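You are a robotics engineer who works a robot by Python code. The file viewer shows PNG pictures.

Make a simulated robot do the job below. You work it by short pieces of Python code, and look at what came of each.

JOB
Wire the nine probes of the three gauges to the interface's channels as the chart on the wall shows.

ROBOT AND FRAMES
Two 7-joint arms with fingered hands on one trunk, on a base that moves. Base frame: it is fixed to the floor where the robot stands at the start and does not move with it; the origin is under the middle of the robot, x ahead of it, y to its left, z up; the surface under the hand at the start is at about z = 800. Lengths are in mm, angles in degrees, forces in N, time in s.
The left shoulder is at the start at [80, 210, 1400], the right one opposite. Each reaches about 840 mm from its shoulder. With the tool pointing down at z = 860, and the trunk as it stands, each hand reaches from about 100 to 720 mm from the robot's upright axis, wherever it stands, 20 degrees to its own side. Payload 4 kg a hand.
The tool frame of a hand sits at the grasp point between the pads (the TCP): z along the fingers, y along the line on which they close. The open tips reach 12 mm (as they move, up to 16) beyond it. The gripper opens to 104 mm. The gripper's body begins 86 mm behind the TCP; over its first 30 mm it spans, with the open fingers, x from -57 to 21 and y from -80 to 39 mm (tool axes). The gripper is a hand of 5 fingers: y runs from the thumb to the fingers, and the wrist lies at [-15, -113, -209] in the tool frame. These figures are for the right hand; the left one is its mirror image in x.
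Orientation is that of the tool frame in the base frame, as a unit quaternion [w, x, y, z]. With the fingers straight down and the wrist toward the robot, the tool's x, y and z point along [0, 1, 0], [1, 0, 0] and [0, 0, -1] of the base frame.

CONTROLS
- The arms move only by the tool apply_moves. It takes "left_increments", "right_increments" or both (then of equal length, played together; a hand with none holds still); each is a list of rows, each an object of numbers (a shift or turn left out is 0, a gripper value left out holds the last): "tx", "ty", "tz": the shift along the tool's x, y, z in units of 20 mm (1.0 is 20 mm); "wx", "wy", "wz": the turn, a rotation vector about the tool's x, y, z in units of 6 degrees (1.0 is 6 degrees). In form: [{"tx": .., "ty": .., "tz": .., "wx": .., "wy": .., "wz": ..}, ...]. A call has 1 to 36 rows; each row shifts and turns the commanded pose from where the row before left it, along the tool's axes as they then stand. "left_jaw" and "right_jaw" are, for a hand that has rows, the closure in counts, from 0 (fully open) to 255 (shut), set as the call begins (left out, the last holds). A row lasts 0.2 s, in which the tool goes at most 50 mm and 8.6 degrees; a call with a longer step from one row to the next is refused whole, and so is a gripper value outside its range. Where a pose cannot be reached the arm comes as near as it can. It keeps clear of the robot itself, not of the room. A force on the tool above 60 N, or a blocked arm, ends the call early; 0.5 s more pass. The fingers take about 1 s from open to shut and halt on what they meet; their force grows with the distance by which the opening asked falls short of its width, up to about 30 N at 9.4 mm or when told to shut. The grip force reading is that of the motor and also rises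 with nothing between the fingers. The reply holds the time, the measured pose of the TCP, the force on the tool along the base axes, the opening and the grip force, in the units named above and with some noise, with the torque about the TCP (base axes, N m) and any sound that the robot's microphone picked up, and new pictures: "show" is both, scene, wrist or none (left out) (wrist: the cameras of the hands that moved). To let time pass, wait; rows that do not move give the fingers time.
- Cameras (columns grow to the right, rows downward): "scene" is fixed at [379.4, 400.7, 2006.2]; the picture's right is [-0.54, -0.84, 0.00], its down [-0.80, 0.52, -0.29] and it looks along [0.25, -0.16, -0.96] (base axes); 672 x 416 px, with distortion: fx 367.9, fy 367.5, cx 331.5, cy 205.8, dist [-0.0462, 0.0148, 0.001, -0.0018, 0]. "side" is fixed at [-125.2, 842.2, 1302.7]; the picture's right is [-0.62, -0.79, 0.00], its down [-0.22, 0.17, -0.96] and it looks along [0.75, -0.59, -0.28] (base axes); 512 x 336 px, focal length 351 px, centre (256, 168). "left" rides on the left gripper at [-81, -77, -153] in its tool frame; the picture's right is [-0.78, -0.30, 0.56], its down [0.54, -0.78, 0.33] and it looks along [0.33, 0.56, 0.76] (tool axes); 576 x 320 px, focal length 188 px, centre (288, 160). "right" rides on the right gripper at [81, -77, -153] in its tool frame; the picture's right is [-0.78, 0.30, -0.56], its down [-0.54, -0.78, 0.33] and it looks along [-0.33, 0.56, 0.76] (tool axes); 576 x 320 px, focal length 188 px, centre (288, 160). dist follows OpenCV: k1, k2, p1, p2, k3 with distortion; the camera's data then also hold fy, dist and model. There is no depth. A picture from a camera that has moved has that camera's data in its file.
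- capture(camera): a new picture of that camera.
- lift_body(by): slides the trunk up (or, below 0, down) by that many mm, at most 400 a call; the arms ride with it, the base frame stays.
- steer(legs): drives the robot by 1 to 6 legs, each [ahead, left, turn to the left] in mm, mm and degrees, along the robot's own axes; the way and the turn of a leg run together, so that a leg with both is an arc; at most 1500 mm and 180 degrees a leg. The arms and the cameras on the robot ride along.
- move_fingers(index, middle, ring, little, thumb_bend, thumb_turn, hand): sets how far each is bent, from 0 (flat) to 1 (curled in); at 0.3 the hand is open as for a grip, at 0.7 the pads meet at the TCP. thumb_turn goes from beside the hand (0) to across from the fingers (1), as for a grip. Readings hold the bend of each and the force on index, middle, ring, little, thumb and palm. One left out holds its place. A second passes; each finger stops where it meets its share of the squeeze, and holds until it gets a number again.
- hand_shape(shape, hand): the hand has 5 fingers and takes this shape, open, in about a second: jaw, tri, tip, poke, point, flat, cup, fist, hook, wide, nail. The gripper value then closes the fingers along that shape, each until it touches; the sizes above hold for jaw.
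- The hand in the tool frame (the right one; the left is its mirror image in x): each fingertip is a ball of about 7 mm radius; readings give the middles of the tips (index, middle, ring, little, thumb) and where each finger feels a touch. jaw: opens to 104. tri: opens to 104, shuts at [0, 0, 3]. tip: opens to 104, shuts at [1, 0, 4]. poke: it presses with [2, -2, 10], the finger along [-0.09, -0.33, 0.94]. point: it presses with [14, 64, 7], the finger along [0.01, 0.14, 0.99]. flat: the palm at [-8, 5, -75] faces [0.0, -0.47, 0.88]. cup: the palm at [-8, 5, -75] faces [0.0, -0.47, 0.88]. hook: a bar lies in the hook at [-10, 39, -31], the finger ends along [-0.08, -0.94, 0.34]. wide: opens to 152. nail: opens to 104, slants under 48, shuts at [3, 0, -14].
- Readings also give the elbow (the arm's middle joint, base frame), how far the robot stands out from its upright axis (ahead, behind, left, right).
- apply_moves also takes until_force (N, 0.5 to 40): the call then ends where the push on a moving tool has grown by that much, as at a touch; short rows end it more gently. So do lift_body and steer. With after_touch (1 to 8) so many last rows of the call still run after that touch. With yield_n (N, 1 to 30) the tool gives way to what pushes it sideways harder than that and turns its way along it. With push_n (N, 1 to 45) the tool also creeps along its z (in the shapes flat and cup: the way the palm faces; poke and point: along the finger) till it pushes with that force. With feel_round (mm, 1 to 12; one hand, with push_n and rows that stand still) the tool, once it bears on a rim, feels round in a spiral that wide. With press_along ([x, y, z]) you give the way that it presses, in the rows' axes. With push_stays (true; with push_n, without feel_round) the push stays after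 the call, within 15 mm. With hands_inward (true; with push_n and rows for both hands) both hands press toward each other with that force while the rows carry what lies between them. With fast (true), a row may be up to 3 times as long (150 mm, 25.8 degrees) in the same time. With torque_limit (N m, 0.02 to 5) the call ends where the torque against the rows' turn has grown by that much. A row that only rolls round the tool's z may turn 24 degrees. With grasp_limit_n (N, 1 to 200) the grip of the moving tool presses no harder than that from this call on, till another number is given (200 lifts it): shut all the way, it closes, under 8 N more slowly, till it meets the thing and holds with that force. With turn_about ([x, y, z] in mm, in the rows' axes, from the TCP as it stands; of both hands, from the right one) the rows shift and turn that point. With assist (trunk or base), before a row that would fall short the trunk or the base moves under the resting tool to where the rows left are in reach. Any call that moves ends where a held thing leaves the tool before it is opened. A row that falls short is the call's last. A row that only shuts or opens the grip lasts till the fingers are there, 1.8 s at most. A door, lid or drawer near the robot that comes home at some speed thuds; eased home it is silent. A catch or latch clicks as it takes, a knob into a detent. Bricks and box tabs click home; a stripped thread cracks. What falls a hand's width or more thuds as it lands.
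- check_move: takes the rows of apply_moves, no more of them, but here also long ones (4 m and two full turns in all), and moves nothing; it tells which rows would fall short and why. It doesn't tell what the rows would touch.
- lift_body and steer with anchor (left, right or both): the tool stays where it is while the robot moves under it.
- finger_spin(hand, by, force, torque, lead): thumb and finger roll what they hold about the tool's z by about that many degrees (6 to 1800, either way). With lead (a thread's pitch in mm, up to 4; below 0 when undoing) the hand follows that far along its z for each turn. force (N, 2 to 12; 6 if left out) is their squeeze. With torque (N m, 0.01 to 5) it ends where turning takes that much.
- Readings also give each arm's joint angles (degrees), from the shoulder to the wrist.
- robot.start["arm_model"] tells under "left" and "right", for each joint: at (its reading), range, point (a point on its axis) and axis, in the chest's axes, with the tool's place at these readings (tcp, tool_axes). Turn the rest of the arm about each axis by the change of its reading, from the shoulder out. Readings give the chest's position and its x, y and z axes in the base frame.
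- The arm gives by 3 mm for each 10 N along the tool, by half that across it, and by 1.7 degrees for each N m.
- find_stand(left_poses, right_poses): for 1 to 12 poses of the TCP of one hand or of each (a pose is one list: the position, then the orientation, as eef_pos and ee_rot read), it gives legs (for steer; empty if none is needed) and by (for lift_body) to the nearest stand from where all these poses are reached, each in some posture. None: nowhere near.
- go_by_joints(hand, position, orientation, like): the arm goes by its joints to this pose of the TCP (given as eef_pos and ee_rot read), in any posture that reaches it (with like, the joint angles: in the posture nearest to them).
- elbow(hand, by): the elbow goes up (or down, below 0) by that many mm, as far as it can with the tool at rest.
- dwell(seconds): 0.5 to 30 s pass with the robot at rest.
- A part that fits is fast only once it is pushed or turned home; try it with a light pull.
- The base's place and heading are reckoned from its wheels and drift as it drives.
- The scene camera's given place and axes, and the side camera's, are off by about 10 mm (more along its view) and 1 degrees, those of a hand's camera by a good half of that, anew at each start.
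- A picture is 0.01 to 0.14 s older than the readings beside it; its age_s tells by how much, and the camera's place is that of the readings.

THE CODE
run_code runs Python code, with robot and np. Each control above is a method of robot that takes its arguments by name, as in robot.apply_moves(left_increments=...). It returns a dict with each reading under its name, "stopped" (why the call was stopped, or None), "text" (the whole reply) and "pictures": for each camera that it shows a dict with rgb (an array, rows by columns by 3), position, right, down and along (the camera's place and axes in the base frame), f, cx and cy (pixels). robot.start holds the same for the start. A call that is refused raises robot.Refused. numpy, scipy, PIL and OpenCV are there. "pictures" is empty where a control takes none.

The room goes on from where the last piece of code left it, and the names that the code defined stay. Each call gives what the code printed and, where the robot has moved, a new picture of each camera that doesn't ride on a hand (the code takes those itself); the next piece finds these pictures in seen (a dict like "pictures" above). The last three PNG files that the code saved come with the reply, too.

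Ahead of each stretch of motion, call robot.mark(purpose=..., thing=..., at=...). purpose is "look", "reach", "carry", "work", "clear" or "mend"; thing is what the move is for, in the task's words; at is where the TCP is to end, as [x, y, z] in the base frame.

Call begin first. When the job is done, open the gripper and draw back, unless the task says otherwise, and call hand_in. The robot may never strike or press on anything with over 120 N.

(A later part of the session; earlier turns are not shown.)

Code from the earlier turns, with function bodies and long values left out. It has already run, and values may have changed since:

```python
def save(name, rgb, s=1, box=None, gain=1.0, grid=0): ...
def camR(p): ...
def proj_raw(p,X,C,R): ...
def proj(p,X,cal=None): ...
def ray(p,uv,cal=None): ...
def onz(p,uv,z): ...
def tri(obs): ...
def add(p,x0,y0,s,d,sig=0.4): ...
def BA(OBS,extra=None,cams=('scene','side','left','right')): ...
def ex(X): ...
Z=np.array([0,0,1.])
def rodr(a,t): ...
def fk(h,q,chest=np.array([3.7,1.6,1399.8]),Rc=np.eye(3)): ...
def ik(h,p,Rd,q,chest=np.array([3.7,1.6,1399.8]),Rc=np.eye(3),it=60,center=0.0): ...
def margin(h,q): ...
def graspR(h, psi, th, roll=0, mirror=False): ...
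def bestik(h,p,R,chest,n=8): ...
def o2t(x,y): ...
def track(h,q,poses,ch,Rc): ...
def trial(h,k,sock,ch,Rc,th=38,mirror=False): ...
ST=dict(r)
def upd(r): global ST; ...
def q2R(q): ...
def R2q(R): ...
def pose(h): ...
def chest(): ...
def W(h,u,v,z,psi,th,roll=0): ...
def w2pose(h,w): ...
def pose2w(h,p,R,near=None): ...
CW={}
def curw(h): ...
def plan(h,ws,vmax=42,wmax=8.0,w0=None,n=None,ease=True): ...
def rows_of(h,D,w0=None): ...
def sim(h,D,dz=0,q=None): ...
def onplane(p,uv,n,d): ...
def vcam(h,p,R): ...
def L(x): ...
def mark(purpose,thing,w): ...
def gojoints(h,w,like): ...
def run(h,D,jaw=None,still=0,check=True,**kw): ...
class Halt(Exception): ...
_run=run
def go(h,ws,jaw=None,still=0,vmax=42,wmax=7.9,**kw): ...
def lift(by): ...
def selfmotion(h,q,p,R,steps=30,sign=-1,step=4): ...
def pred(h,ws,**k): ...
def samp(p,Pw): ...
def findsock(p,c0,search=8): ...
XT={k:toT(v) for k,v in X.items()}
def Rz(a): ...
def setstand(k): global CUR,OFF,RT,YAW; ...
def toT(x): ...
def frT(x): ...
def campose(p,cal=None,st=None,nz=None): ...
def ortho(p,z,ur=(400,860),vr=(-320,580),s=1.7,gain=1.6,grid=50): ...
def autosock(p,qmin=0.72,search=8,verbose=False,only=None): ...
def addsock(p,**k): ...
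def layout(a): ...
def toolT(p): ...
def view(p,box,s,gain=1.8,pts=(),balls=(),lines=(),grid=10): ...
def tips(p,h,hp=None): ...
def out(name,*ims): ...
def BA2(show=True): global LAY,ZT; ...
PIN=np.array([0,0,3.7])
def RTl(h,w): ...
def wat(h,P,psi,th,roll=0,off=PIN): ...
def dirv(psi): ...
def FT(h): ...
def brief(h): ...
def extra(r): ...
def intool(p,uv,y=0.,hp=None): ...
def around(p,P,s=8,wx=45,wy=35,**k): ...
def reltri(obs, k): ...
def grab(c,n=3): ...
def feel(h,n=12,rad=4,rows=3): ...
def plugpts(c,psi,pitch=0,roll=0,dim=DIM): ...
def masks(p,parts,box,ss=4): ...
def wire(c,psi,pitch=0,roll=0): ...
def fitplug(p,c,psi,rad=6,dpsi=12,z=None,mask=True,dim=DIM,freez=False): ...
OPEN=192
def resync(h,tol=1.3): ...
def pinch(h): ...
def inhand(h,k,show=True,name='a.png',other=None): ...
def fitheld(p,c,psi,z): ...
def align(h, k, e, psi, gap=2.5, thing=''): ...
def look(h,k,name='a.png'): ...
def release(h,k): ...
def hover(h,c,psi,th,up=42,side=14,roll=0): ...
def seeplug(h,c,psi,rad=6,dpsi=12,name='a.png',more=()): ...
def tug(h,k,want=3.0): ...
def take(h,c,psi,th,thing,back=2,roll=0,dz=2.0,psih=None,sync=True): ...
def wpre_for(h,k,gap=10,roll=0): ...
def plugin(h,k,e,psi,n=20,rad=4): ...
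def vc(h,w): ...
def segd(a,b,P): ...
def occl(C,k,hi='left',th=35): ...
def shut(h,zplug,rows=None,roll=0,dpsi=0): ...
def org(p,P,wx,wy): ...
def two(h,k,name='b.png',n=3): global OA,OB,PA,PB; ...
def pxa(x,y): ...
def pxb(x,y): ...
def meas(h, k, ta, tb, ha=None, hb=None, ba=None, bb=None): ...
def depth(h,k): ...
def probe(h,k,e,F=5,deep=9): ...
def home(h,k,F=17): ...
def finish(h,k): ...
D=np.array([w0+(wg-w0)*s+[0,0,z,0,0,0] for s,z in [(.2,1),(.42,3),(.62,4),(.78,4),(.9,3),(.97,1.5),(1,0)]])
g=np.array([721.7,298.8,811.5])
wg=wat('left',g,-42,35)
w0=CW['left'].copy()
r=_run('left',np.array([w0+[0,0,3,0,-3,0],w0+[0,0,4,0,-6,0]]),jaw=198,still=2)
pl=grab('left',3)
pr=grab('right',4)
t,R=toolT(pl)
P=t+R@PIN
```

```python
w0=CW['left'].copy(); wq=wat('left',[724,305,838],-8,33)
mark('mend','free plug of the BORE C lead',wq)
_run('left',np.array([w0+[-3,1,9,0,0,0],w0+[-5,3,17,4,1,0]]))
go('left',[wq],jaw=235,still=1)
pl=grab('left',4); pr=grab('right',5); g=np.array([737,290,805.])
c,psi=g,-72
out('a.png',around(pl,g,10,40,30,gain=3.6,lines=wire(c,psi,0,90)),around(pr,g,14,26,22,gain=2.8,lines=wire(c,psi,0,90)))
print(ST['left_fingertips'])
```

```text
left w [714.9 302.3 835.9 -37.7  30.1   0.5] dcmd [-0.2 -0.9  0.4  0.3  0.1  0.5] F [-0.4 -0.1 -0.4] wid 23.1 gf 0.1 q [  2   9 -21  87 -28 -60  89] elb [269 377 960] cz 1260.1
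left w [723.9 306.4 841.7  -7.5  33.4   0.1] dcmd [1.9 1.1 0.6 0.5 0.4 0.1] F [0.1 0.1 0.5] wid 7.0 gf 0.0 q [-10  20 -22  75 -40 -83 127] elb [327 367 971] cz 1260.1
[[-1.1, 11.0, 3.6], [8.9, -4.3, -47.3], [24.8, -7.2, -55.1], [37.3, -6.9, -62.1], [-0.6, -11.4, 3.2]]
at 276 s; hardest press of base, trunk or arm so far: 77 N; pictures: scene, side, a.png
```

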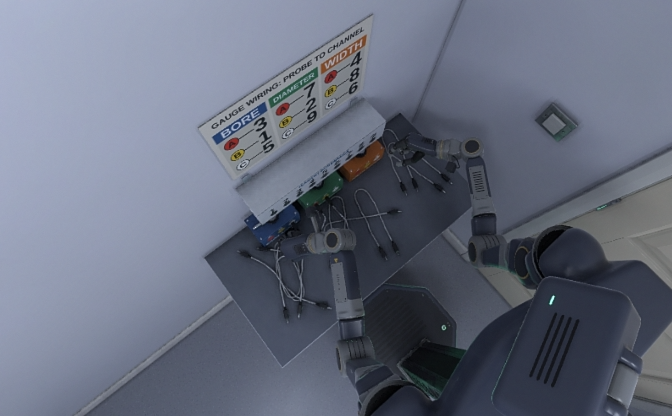

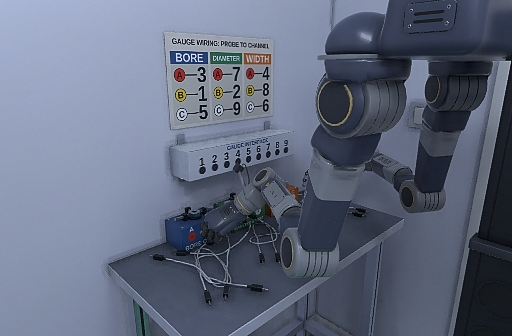

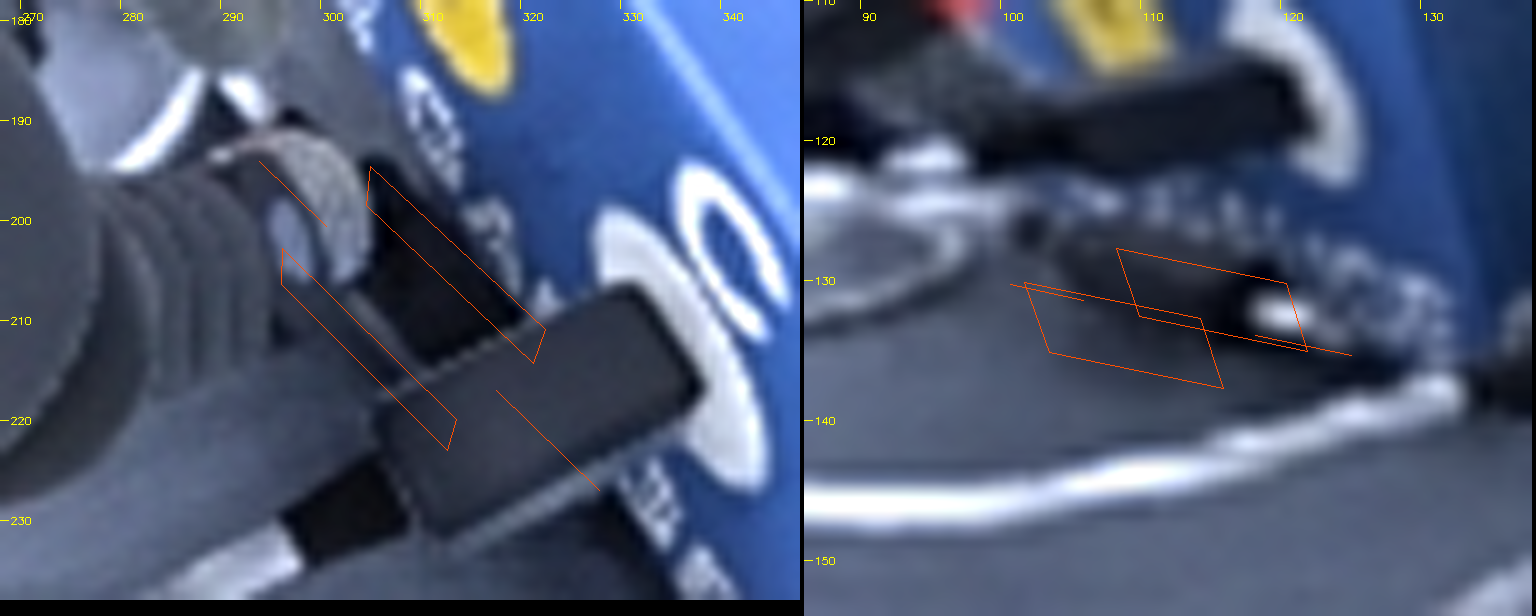

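```python
print(onz(pl,(294,189.5),806),onz(pl,(310,205.5),810.5))
th=np.array(ST['left_fingertips'][4]); resync('left')
wg=wat('left',[737.8,294.5,817.5],-6,33,off=th); w0=CW['left'].copy()
mark('mend','free plug of the BORE C lead',wg+[-28,2,0,0,0,0])
r=_run('left',np.array([wg+[-3,0,12,0,0,0],wg+[0,0,6,0,0,0],wg+[0,0,3,0,0,0],wg+[0,0,1,0,0,0],wg+[0,0,-1,0,0,0],wg+[0,0,-3,0,0,0],wg+[0,0,-5,0,0,0]]),until_force=2)
t,R=pose('left'); print('thumb',toT(t+R@th),ST['left_finger forces'],r.get('left_touch'))
pl=grab('left',2); pr=grab('right',4)
out('a.png',around(pl,g,8,40,30,gain=3.6),around(pr,g,12,26,22,gain=2.8))
```

```text
[732.1 317.7 806. ] [738.5 290.9 810.5]
   > stopped in row 4 (left hand): the force on the tool changed by as much as was asked; the commanded pose now lies on the row's line, as far along as the tool got
left w [735.3 302.6 826.   -6.2  32.9  -0.2] dcmd [0. 0. 0. 0. 0. 0.] F [-0.2 -0.3  0.7] wid 6.3 gf 0.0 q [-11  23 -21  68 -39 -81 130] elb [340 362 976] cz 1260.1
thumb [736.3 291.  823.7] [0.0, 0.0, 0.0, 0.0, 0.6, 0.0] [None, None, None, None, [5.8, -15.0, 11.3]]
at 278 s; hardest press of base, trunk or arm so far: 77 N; pictures: scene, side, a.png
```

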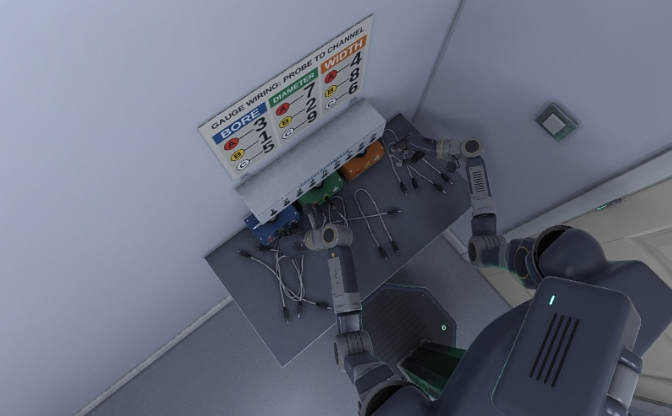

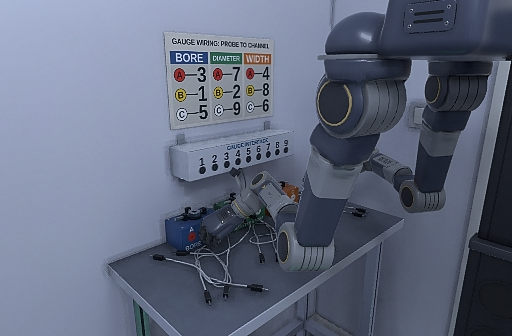

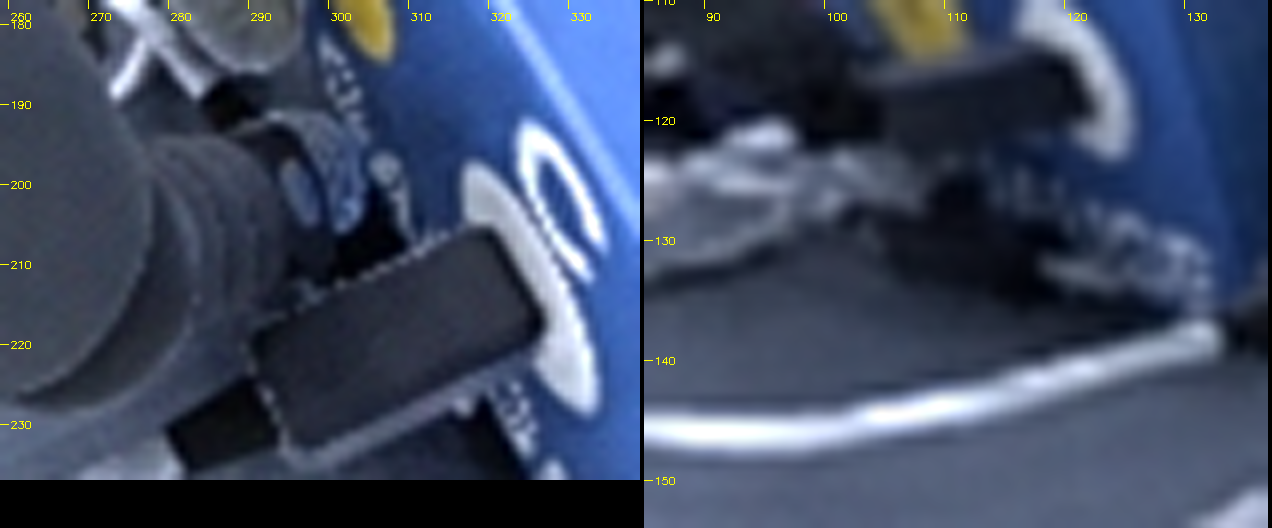

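```python
w0=CW['left'].copy(); dn=RTl('left',w0).T@(-Z)
D=np.array([w0]*2+[w0+[-x,x*0.2,0,0,0,0] for x in [3,7,11,15,19,23,27,30]])
r=_run('left',D,push_n=2.5,press_along=[float(a) for a in dn],check=False)
t,R=pose('left'); print('thumb',toT(t+R@th),ST['left_finger forces'],r.get('left_touch'))
pl=grab('left',2); pr=grab('right',4)
out('a.png',around(pl,g-[20,0,0],7,50,40,gain=3.2),around(pr,g-[20,0,0],11,32,25,gain=2.8))
```

```text
left w [704.3 311.9 821.4  -6.2  32.9  -0.2] dcmd [0. 0. 0. 0. 0. 0.] F [ 0.4 -0.3  0.1] wid 6.3 gf 0.2 q [-10  17 -22  75 -41 -82 130] elb [306 371 966] cz 1260.1
thumb [705.3 300.3 819.1] [0.1, 0.1, 0.0, 0.0, 0.1, 0.1] None
at 280 s; hardest press of base, trunk or arm so far: 77 N; pictures: scene, side, a.png
```

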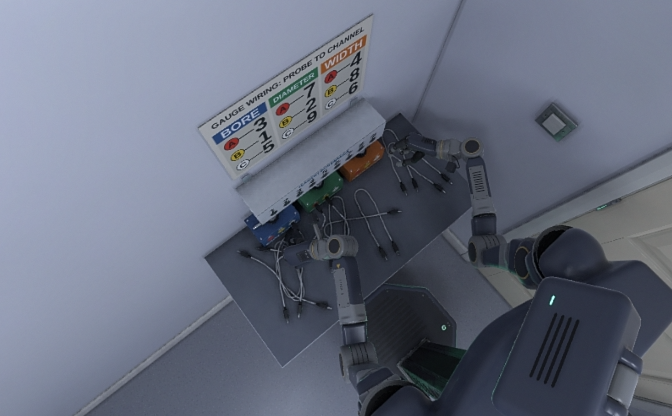

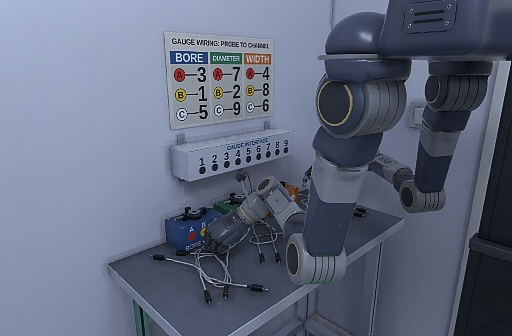

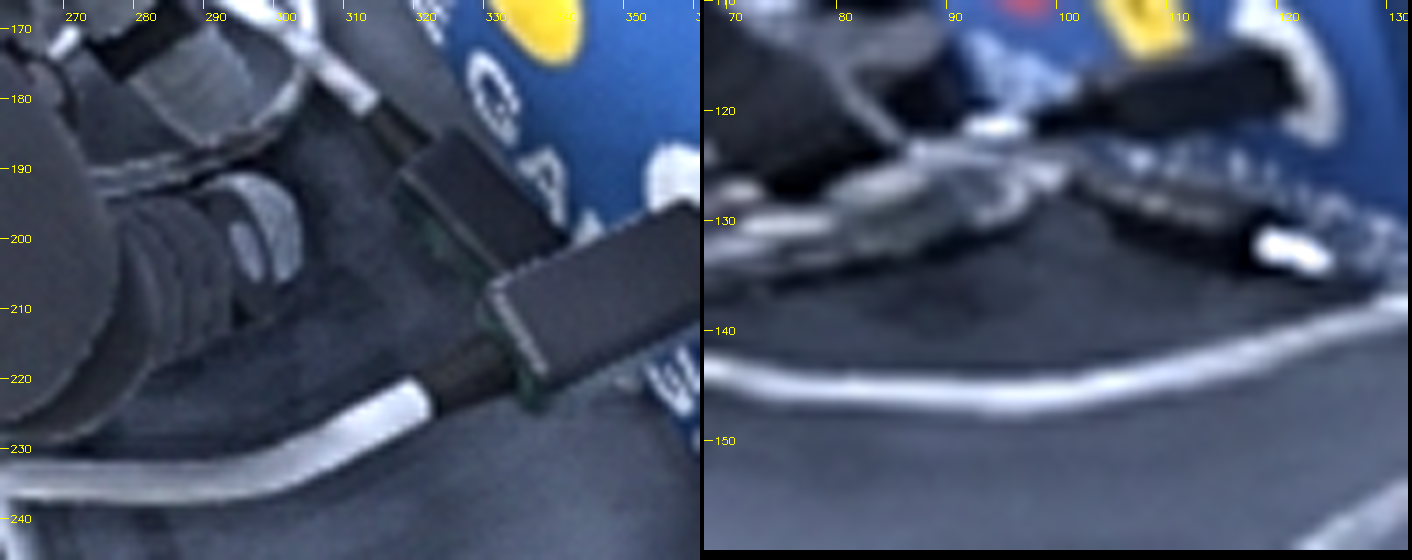

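```python
w0=CW['left'].copy(); wq=wat('left',[722,322,845],-8,33)
mark('mend','cable of the BORE C lead',wq)
go('left',[w0+[0,1,14,0,0,0],wq],jaw=250,vmax=18)
pl=grab('left',4)
out('a.png',ortho(pl,804,(660,760),(260,420),6,3.0,grid=10))
print(ST['left_fingertips'])
```

```text
left w [720.1 322.2 847.   -7.5  32.9   0.1] dcmd [ 0.1 -0.1 -1.1  0.5 -0.1  0.1] F [-1.2 -0.5 -0.7] wid 3.7 gf 0.1 q [ -9  18 -20  78 -40 -82 123] elb [317 369 971] cz 1260.1
[[-1.0, 5.6, 2.4], [9.4, -3.6, -50.7], [24.6, -7.4, -57.5], [35.5, -8.8, -64.4], [0.7, -7.1, 1.9]]
at 281 s; hardest press of base, trunk or arm so far: 77 N; pictures: scene, side, a.png
```

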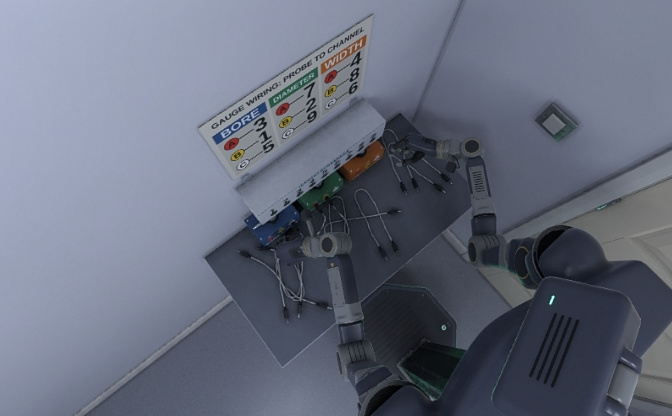

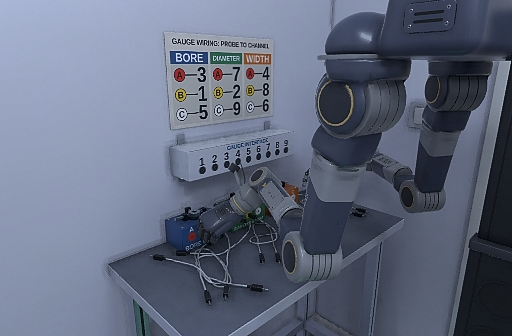

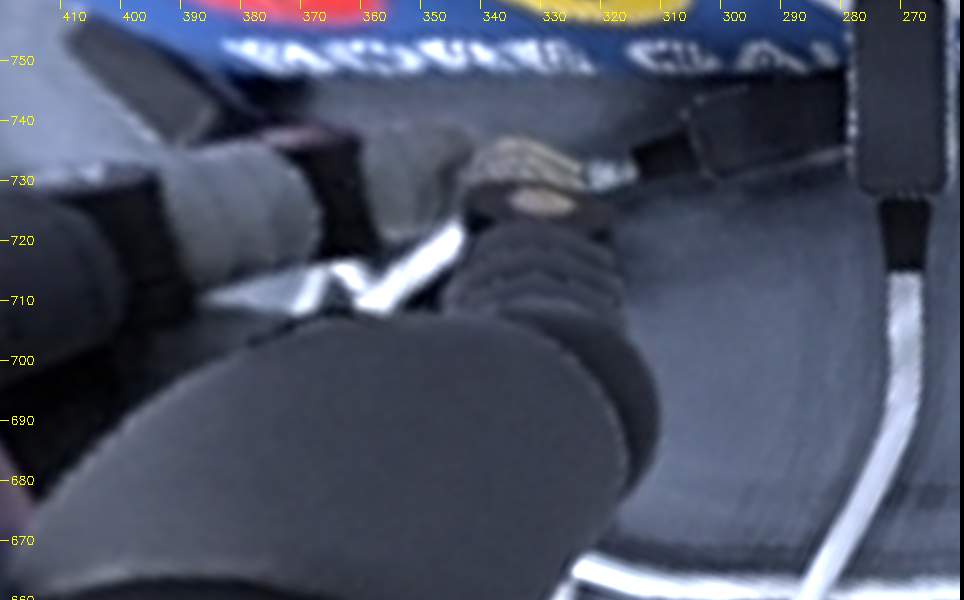

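```python
off=(np.array(ST['left_fingertips'][0])+np.array(ST['left_fingertips'][4]))/2
wg=wat('left',[738,336,808],-10,31,off=off)
mark('mend','cable of the BORE C lead',wg+[-58,0,0,0,0,0])
r=_run('left',np.array([wg+[-5,-4,27,0,0,0],wg+[0,0,17,0,0,0],wg+[0,0,10,0,0,0],wg+[0,0,6,0,0,0],wg+[0,0,3,0,0,0],wg+[0,0,1,0,0,0],wg+[0,0,-.5,0,0,0]]),until_force=3)
t,R=pose('left'); P=toT(t+R@off); print('tips',P,ST['left_finger forces'],r.get('left_touch'))
if P[2]<812.5:
    w0=CW['left'].copy(); dz=808.7-P[2]
    D=np.array([w0+[-x,-x*0.05,dz*min(1,x/10),0,-min(5,x*.15),0] for x in [3,7,12,18,24,30,36,42,48,54,58]])
    r=_run('left',D,until_force=7)
    print(ST['left_finger forces'],r.get('left_touch'))
pl=grab('left',2); pr=grab('right',4); g=np.array([715,300,805.])
out('a.png',around(pl,g,6,55,45,gain=3.2),around(pr,g,9,40,30,gain=2.8))
```

```text
> stopped in row 5 (left hand): the force on the tool changed by as much as was asked; the commanded pose now lies on the row's line, as far along as the tool got
left w [736.5 335.7 815.9  -9.9  31.1   0. ] dcmd [0. 0. 0. 0. 0. 0.] F [-1.1 -0.7 -0.3] wid 0.8 gf 0.2 q [ -6  20 -19  71 -39 -75 122] elb [324 371 971] cz 1260.1
tips [737.6 334.8 814.1] [1.7, 0.0, 0.1, 0.0, 0.0, 0.1] [[-3.2, 10.9, 12.6], None, None, None, None]
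at 284 s; hardest press of base, trunk or arm so far: 77 N; pictures: scene, side, a.png
```

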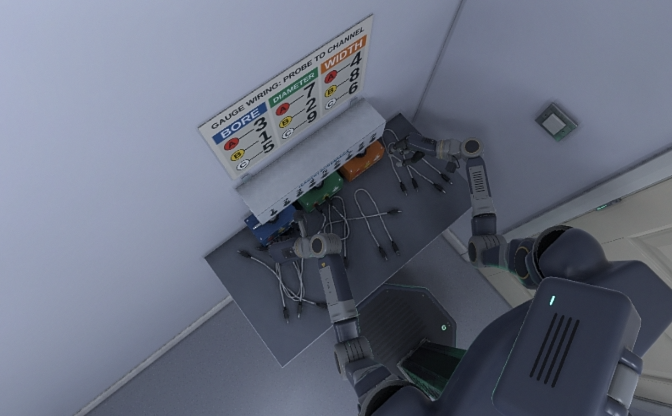

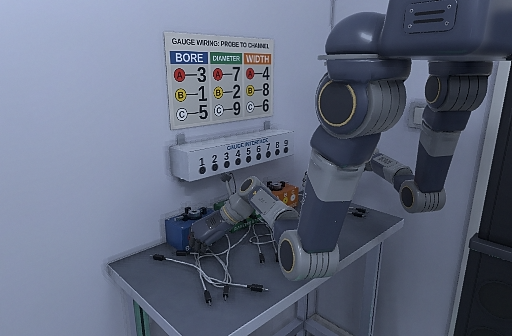

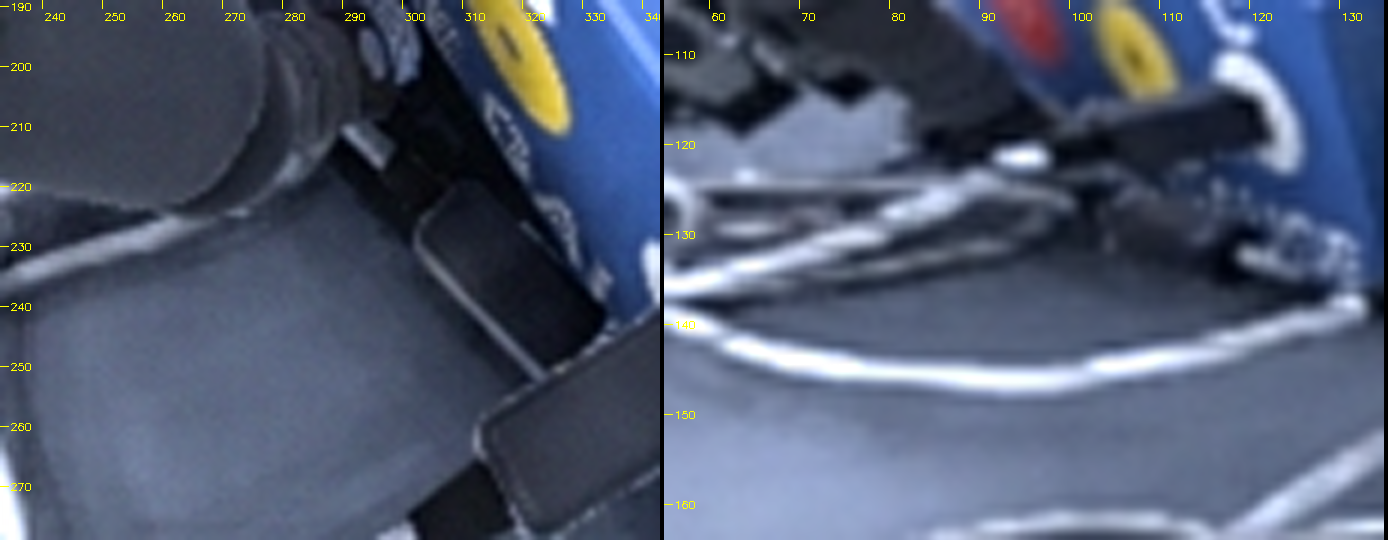

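```python
w0=CW['left'].copy()
D=np.array([w0+[-1.5,0,-2,0,0,0],w0+[-3.5,0,-3.3,0,0,0]]+[w0+[-x,-x*0.08,-3.3,0,-min(5,x*.15),0] for x in [7,12,18,24,30,36,42,48,54,58]])
r=_run('left',D,until_force=7)
print(ST['left_finger forces'],r.get('left_touch'))
pl=grab('left',2); pr=grab('right',4); g=np.array([715,300,805.])
out('a.png',around(pl,g,6,55,45,gain=3.2),around(pr,g,9,40,30,gain=2.8))
```

```text
left w [680.9 332.1 815.3 -10.   26.4   0.1] dcmd [ 2.4  1.   2.7 -0.1  0.3  0.1] F [ 2.3 -0.   1.4] wid 0.8 gf 0.1 q [ -8  13 -20  80 -39 -82 118] elb [289 376 964] cz 1260.2
[0.0, 0.0, 0.0, 0.0, 0.0, 0.0] None
at 287 s; hardest press of base, trunk or arm so far: 77 N; pictures: scene, side, a.png
```

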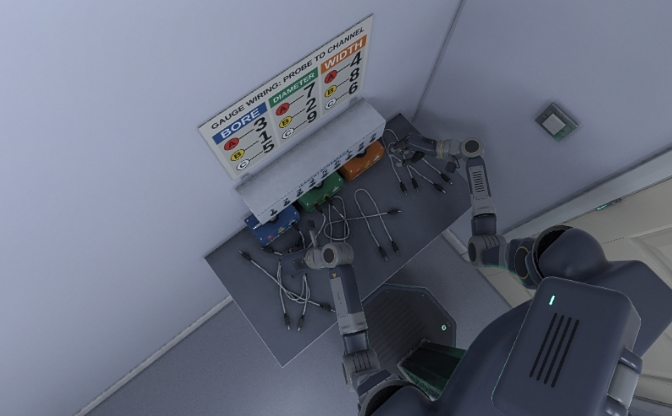

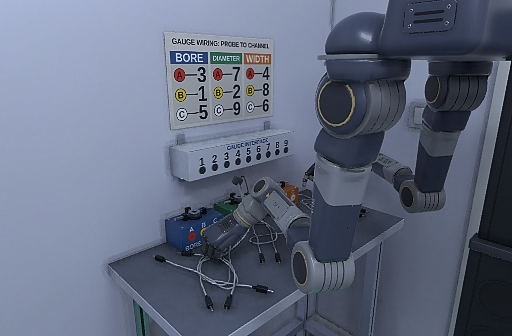

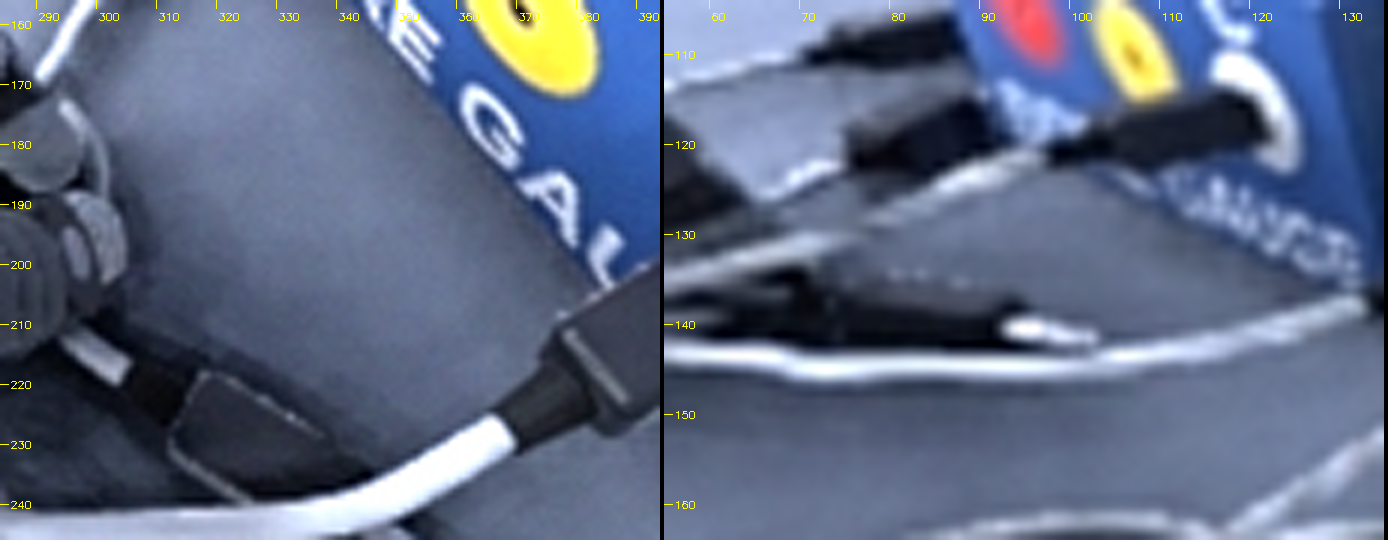

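```python
CW['left']=curw('left'); w0=CW['left'].copy()
mark('reach','free plug of the BORE C lead',wat('left',[690,292,809],-58,30))
_run('left',np.array([w0+[1,0,6,0,0,0],w0+[1,0,18,-2,1,0]]))
wq=wat('left',[668,300,858],-55,30)
go('left',[wq],jaw=OPEN)
pl=grab('left',3); pr=grab('right',4); pc=grab('scene',3)
c,psi,i=fitplug(pl,(690,290),-62,10,15); print(c,psi,i)
out('a.png',around(pl,c,6,60,50,gain=2.8,lines=wire(c,psi)),around(pr,c,9,40,30,gain=2.8,lines=wire(c,psi)))
```

```text
left w [680.2 332.3 830.6 -12.   27.1   0.3] dcmd [-1.7  0.2 -2.7  0.  -0.3  0.1] F [-0.4 -0.2 -0.4] wid 0.1 gf 0.1 q [ -7  12 -20  84 -39 -82 115] elb [282 378 964] cz 1260.1
left w [666.9 300.8 860.2 -55.   29.8  -0.2] dcmd [-0.1 -0.7 -1.   0.  -0.2 -0.2] F [ 1.  -0.2  0.3] wid 24.7 gf 0.1 q [  4  -1 -13 101 -10 -55  57] elb [218 378 961] cz 1260.1
[675. 296. 807.] -57.923723807990555 {'score': 0.85, 'vis': 0.48}
at 290 s; hardest press of base, trunk or arm so far: 77 N; pictures: scene, side, a.png
```

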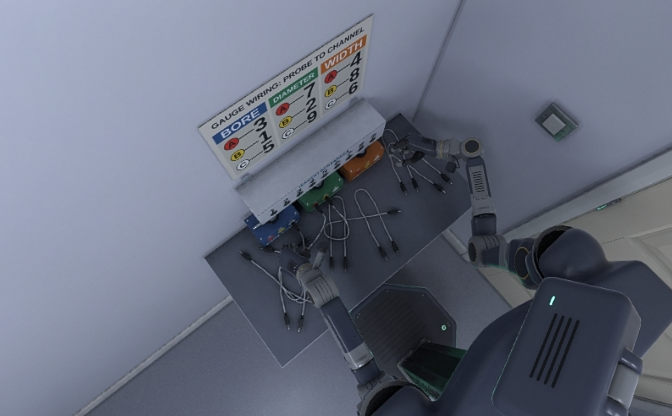

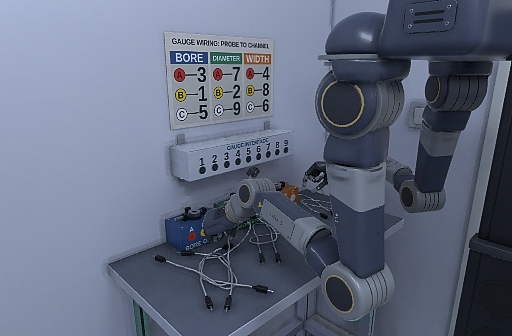

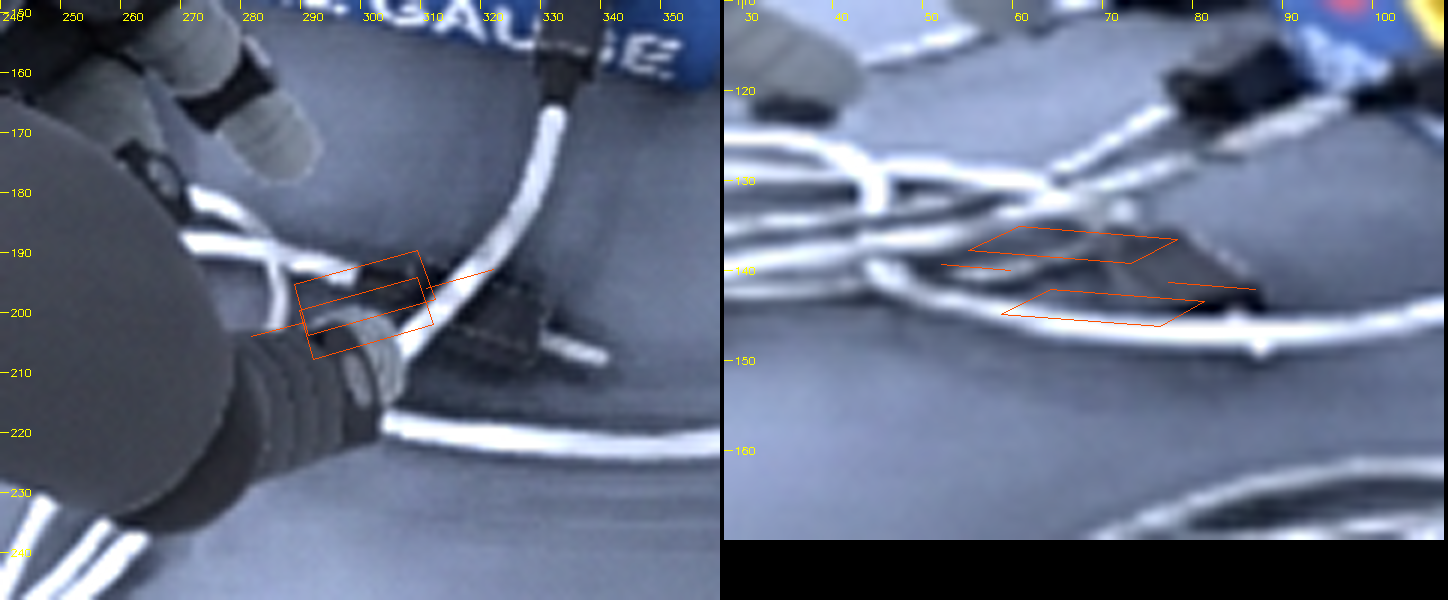

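```python
ex_,tp_=onz(pl,(299,193.5),807.5),onz(pl,(341.3,207.5),806.5); print(ex_,tp_,np.linalg.norm(tp_-ex_))
psi=np.degrees(np.arctan2(*(tp_-ex_)[[1,0]])); c=(ex_+tp_)/2-dirv(psi)*1.7; print(c,psi)
def curve3(pa,pts,pb,poly,off=(0,0)):
    poly=np.array(poly,float)+off; res=[]
    for a in pts:
        best=None
        for z in np.arange(800,850,0.5):
            P=onz(pa,a,z); q=proj(pb,P)[0]
            d=min(np.linalg.norm(poly[i]+np.clip((q-poly[i])@(poly[i+1]-poly[i])/np.sum((poly[i+1]-poly[i])**2),0,1)*(poly[i+1]-poly[i])-q) for i in range(len(poly)-1))
            if best is None or d<best[0]: best=(d,P)
        res.append(best[1]); print(a,best[1],round(best[0],1))
    return res
curve3(pl,[(332,167),(326,183),(316,197),(306,208)],pr,[(97,121),(82,126.5),(66,132),(55,135.5),(28,139)],(0,1.5))
curve3(pl,[(305,219),(325,221),(355,221.5)],pr,[(44,140),(55,144),(70,146.5),(88,147),(107,144)],(0,1.5))
out('a.png',around(pl,c,9,45,35,gain=2.8,lines=wire(c,psi)),around(pl,c,9,45,35,gain=3.5))
```

```text
[681.  300.  807.5] [677.6 247.5 806.5] 52.63245924187425
[679.4 275.5 807. ] -93.63596656867561
(332, 167) [709.  267.7 840. ] 0.1
(326, 183) [690.  270.3 835. ] 0.2
(316, 197) [673.4 277.6 829. ] 0.0
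(306, 208) [660.2 285.5 823.5] 0.0
(305, 219) [650.8 284.3 814. ] 0.0
(325, 221) [654.3 262.7 816. ] 0.0
(355, 221.5) [660.8 233.  821.5] 0.1
at 290 s; hardest press of base, trunk or arm so far: 77 N; pictures: a.png
```

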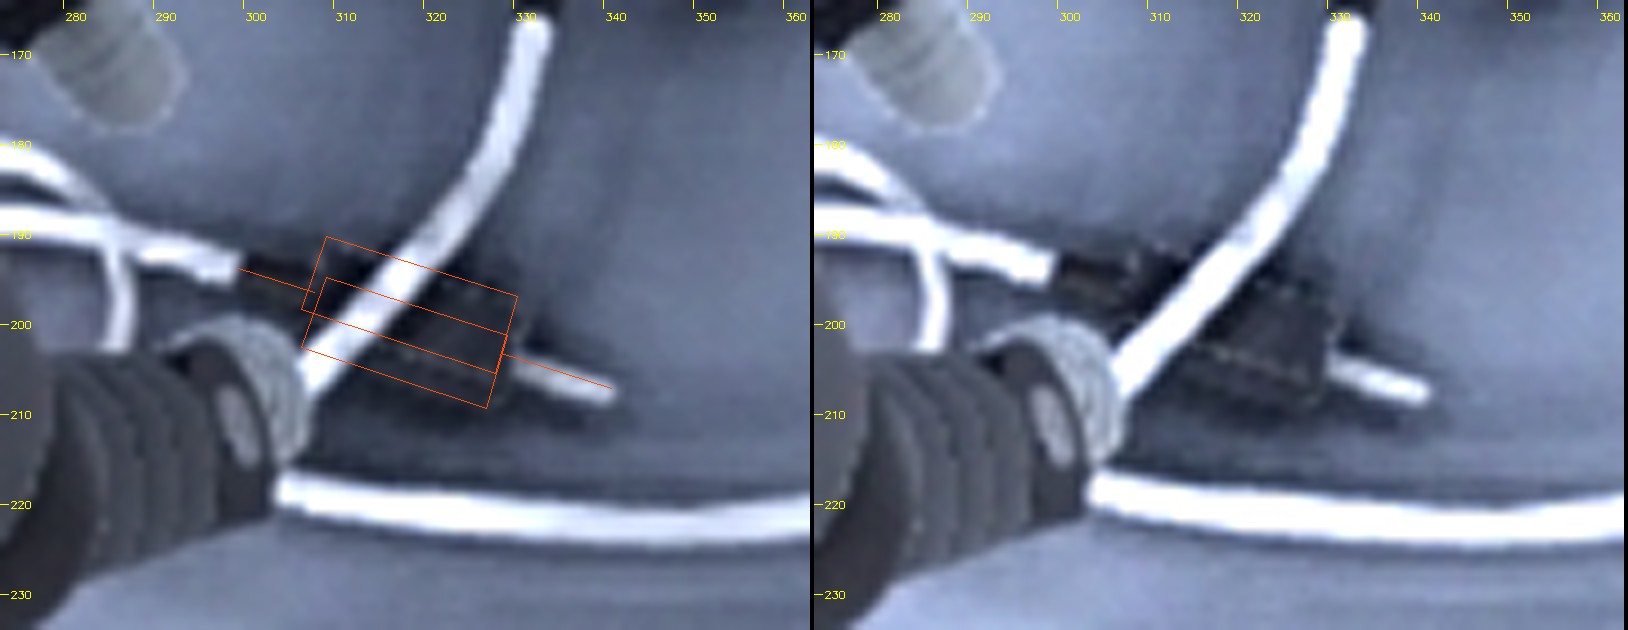

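```python
for k in ['I5','I2','I1','I7']:
  for th,roll,dz in [(27,0,0),(27,-25,0),(27,25,0),(27,0,150),(27,-20,150),(35,-20,150)]:
    w=wat('left',XT[k]-[14,0,0],0,th,roll); D=plan('left',[W('l',680,290,900,-35,27),W('l',670,w[1]+30,1000,-10,th,roll),w])
    o=sim('left',D,dz=dz); print(k,th,roll,dz,np.round(o[-1][0]).astype(int),'err',round(max(a[1] for a in o)),'mm',round(min(margin('left',a[0]).min() for a in o)),'elb',np.round(o[-1][2]),'wr',np.round(o[-1][3]))
```

```text
I5 27 0 0 [ -52   61   22   50  -67 -106  119] err 0 mm 3 elb [ 391.  167. 1101.] wr [ 623.   15. 1214.]
I5 27 -25 0 [ -45   54   17   70  -39 -107  120] err 0 mm 3 elb [ 402.  205. 1070.] wr [ 623.  102. 1245.]
I5 27 25 0 [ -51   69   18   21  -82 -110  126] err 0 mm 3 elb [ 407.  156. 1135.] wr [ 623.  -52. 1149.]
I5 27 0 150 [-42  52  -5  35 -39 -97 142] err 0 mm 14 elb [ 409.  226. 1210.] wr [ 623.   15. 1214.]
I5 27 -20 150 [-34  42  -5  57 -25 -93 139] err 0 mm 20 elb [ 396.  269. 1175.] wr [ 623.   84. 1242.]
I5 35 -20 150 [-36  38  -6  60 -30 -90 146] err 0 mm 24 elb [ 380.  274. 1163.] wr [ 599.   78. 1226.]
I2 27 0 0 [ -38   46   12   76  -57 -108  103] err 0 mm 3 elb [ 399.  244. 1040.] wr [ 623.  147. 1214.]
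I2 27 -25 0 [ -33   46   19   87  -36 -109  103] err 0 mm 2 elb [ 407.  257. 1038.] wr [ 623.  235. 1245.]
I2 27 25 0 [ -40   46    4   62  -74 -108  104] err 0 mm 4 elb [ 396.  242. 1039.] wr [ 623.   80. 1149.]
I2 27 0 150 [-25  34  -9  65 -40 -98 126] err 0 mm 17 elb [ 380.  311. 1151.] wr [ 623.  147. 1214.]
I2 27 -20 150 [-17  30  -9  76 -22 -93 124] err 0 mm 22 elb [ 368.  338. 1141.] wr [ 623.  216. 1242.]
I2 35 -20 150 [-16  25 -11  80 -26 -88 132] err 0 mm 27 elb [ 348.  346. 1131.] wr [ 599.  211. 1226.]
I1 27 0 0 [ -28   43    4   82  -51 -109  100] err 0 mm 4 elb [ 407.  282. 1027.] wr [ 623.  191. 1214.]
I1 27 -25 0 [ -24   44   15   90  -30 -110   99] err 0 mm 2 elb [ 414.  290. 1030.] wr [ 623.  279. 1245.]
I1 27 25 0 [ -34   42    1   70  -72 -106  100] err 0 mm 7 elb [ 394.  271. 1023.] wr [ 623.  125. 1149.]
I1 27 0 150 [-19  30 -10  70 -39 -96 121] err 0 mm 19 elb [ 369.  333. 1142.] wr [ 623.  191. 1214.]
I1 27 -20 150 [-10  27  -9  80 -21 -92 118] err 0 mm 23 elb [ 359.  354. 1135.] wr [ 623.  261. 1242.]
I1 35 -20 150 [-10  22 -11  84 -25 -86 126] err 0 mm 29 elb [ 336.  360. 1126.] wr [ 599.  255. 1226.]
I7 27 0 0 [ -51   78   11   15  -54 -104  141] err 0 mm 4 elb [ 421.  146. 1180.] wr [ 623.  -74. 1214.]
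I7 27 -25 0 [ -49   64   13   51  -38 -103  134] err 0 mm 6 elb [ 408.  174. 1109.] wr [ 623.   14. 1245.]
I7 27 25 0 [ -54   79    4    4  -64 -107  137] err 34 mm 2 elb [ 410.  138. 1181.] wr [ 590. -103. 1161.]
I7 27 0 150 [-49  69  -7   4 -35 -87 155] err 14 mm 2 elb [ 422.  168. 1286.] wr [ 611.  -56. 1219.]
I7 27 -20 150 [-44  56  -1  33 -28 -88 149] err 0 mm 23 elb [ 410.  207. 1226.] wr [ 623.   -4. 1242.]
I7 35 -20 150 [-47  52   0  37 -35 -86 156] err 0 mm 16 elb [ 394.  209. 1211.] wr [ 599.  -10. 1226.]
at 290 s; hardest press of base, trunk or arm so far: 77 N; pictures: none, as the robot has not moved
```

```python
c=np.array([679.2,275.5,806.5]); psi=-93.6
wg=wat('left',c+[0,0,2.6]-dirv(psi)*2,psi,30); resync('left'); w0=CW['left'].copy()
mark('reach','free plug of the BORE C lead',wg)
def back(w,d,up): return w+np.concatenate([-dirv(w[3])*d+Z*up,[0,0,0]])
go('left',[back(wg,27,24)],jaw=198)
D=np.array([back(wg,25,12),back(wg,21,5),back(wg,15,2.5),back(wg,9,1.5),back(wg,4,1),back(wg,1,.5),wg])
r=_run('left',D,until_force=4.5); e=curw('left')-wg; print(e,ST['left_finger forces'])
if np.linalg.norm(e[:3])<3.5: shut('left',806.5)
pl=grab('left',2); pr=grab('right',3)
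out('a.png',around(pl,c,9,42,32,gain=3.2),around(pr,c,10,34,26,gain=2.8))
```

```text
left w [679.6 304.4 833.6 -93.5  29.8  -0.3] dcmd [-1.5 -1.9 -2.7  0.1 -0.2 -0.3] F [-1.   0.   0.5] wid 23.5 gf 0.0 q [ 14  11  -5  84  36 -64  -8] elb [278 387 965] cz 1260.2
   > stopped in row 6 (left hand): the force on the tool changed by as much as was asked; the commanded pose now lies on the row's line, as far along as the tool got
left w [678.9 286.4 812.8 -93.4  29.9  -0.3] dcmd [0. 0. 0. 0. 0. 0.] F [ 0.2 -0.8  1.5] wid 24.4 gf 0.1 q [ 12  10  -7  81  36 -59  -8] elb [272 386 962] cz 1260.1
[-0.5  7.   0.5  0.2 -0.1 -0.3] [0.6, 0.1, 0.0, 0.0, 0.8, 0.0]
at 294 s; hardest press of base, trunk or arm so far: 77 N; pictures: scene, side, a.png
```

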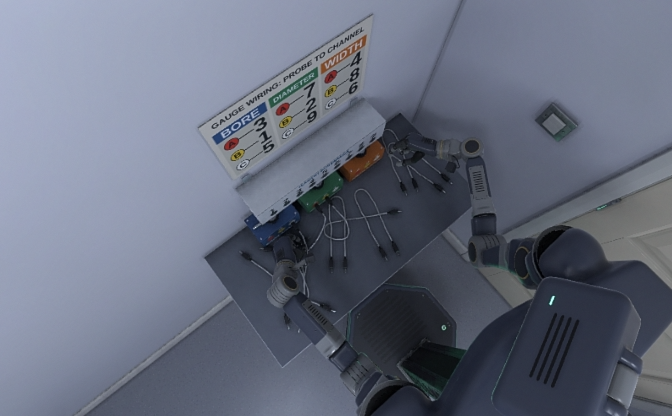

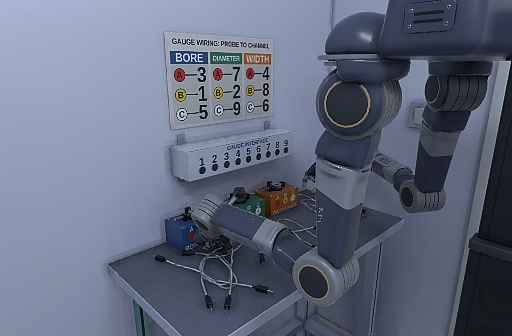

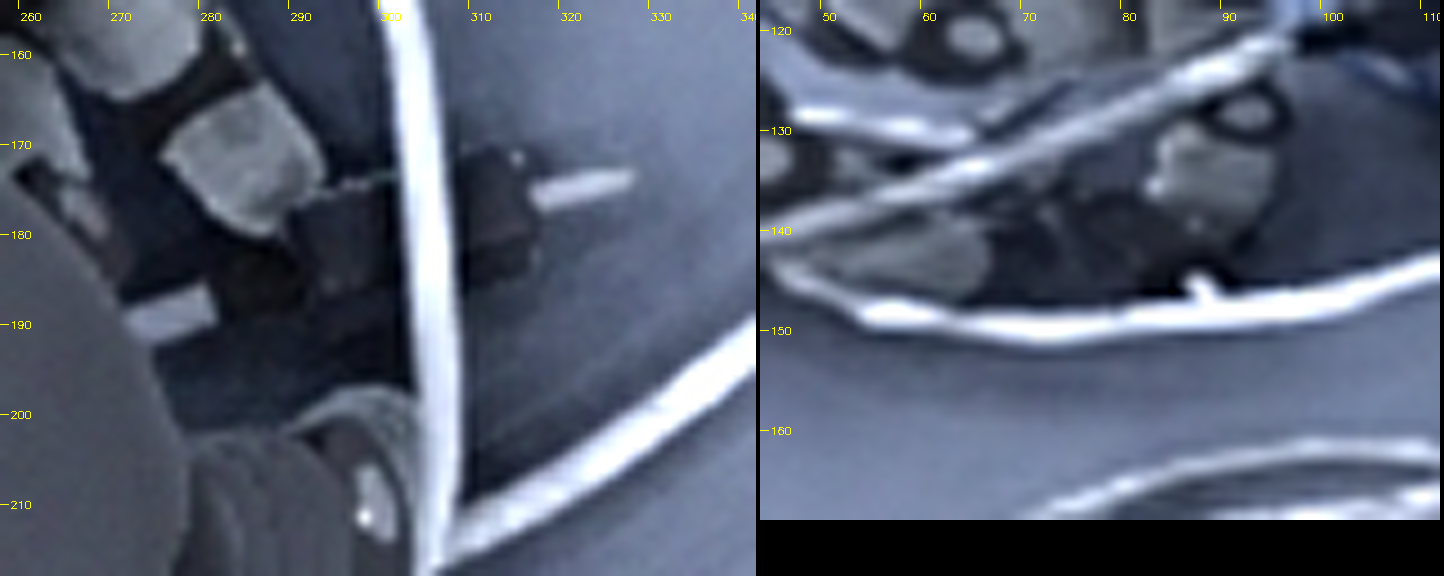

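```python
ex_,tp_=onz(pl,(282,188),806.5),onz(pl,(328.5,173.5),806.5); psi=np.degrees(np.arctan2(*(tp_-ex_)[[1,0]])); c=(ex_+tp_)/2-dirv(psi)*1.7; print(c,psi,np.linalg.norm(tp_-ex_))
wg=wat('left',c-dirv(psi)*2,psi,30); wg[2]=813.0; w0=CW['left'].copy()
r=_run('left',np.array([w0+(wg-w0)*s+[0,0,z,0,0,0] for s,z in [(.3,1.2),(.7,1.2),(1,0)]]),until_force=4.5); e=curw('left')-wg; print(e,ST['left_finger forces'])
if np.linalg.norm(e[:3])<3.5: shut('left',806.5)
pl=grab('left',2); pr=grab('right',3)
out('a.png',around(pl,c,9,42,32,gain=3.2),around(pr,c,10,34,26,gain=2.8))
```

```text
[683.  270.4 806.5] -94.16978638508502 50.43780834700107
left w [681.9 273.5 813.3 -94.4  30.   -0.1] dcmd [-1.4 -0.7  0.3 -0.3 -0.  -0.1] F [-0.8  2.6  2.8] wid 25.3 gf 0.0 q [ 10  11  -7  80  36 -58  -7] elb [280 383 961] cz 1260.2
[-1.4 -0.7  0.3 -0.3 -0.  -0.1] [0.0, 0.0, 0.1, 0.0, 2.7, 0.0]
grip 7.6 [12.8, 0.0, 0.0, 0.0, 13.6, 0.1] [[-0.7, 6.9, 3.9], None, None, None, [-0.2, -6.4, 2.9]] [-0.  -0.1  1.6]
{'th': 30.01835418192236, 'dz': 4.161626245645834, 'roll': 0, 'dpsi': 0} [684.  272.1 810.7]
at 297 s; hardest press of base, trunk or arm so far: 77 N; pictures: scene, side, a.png
```

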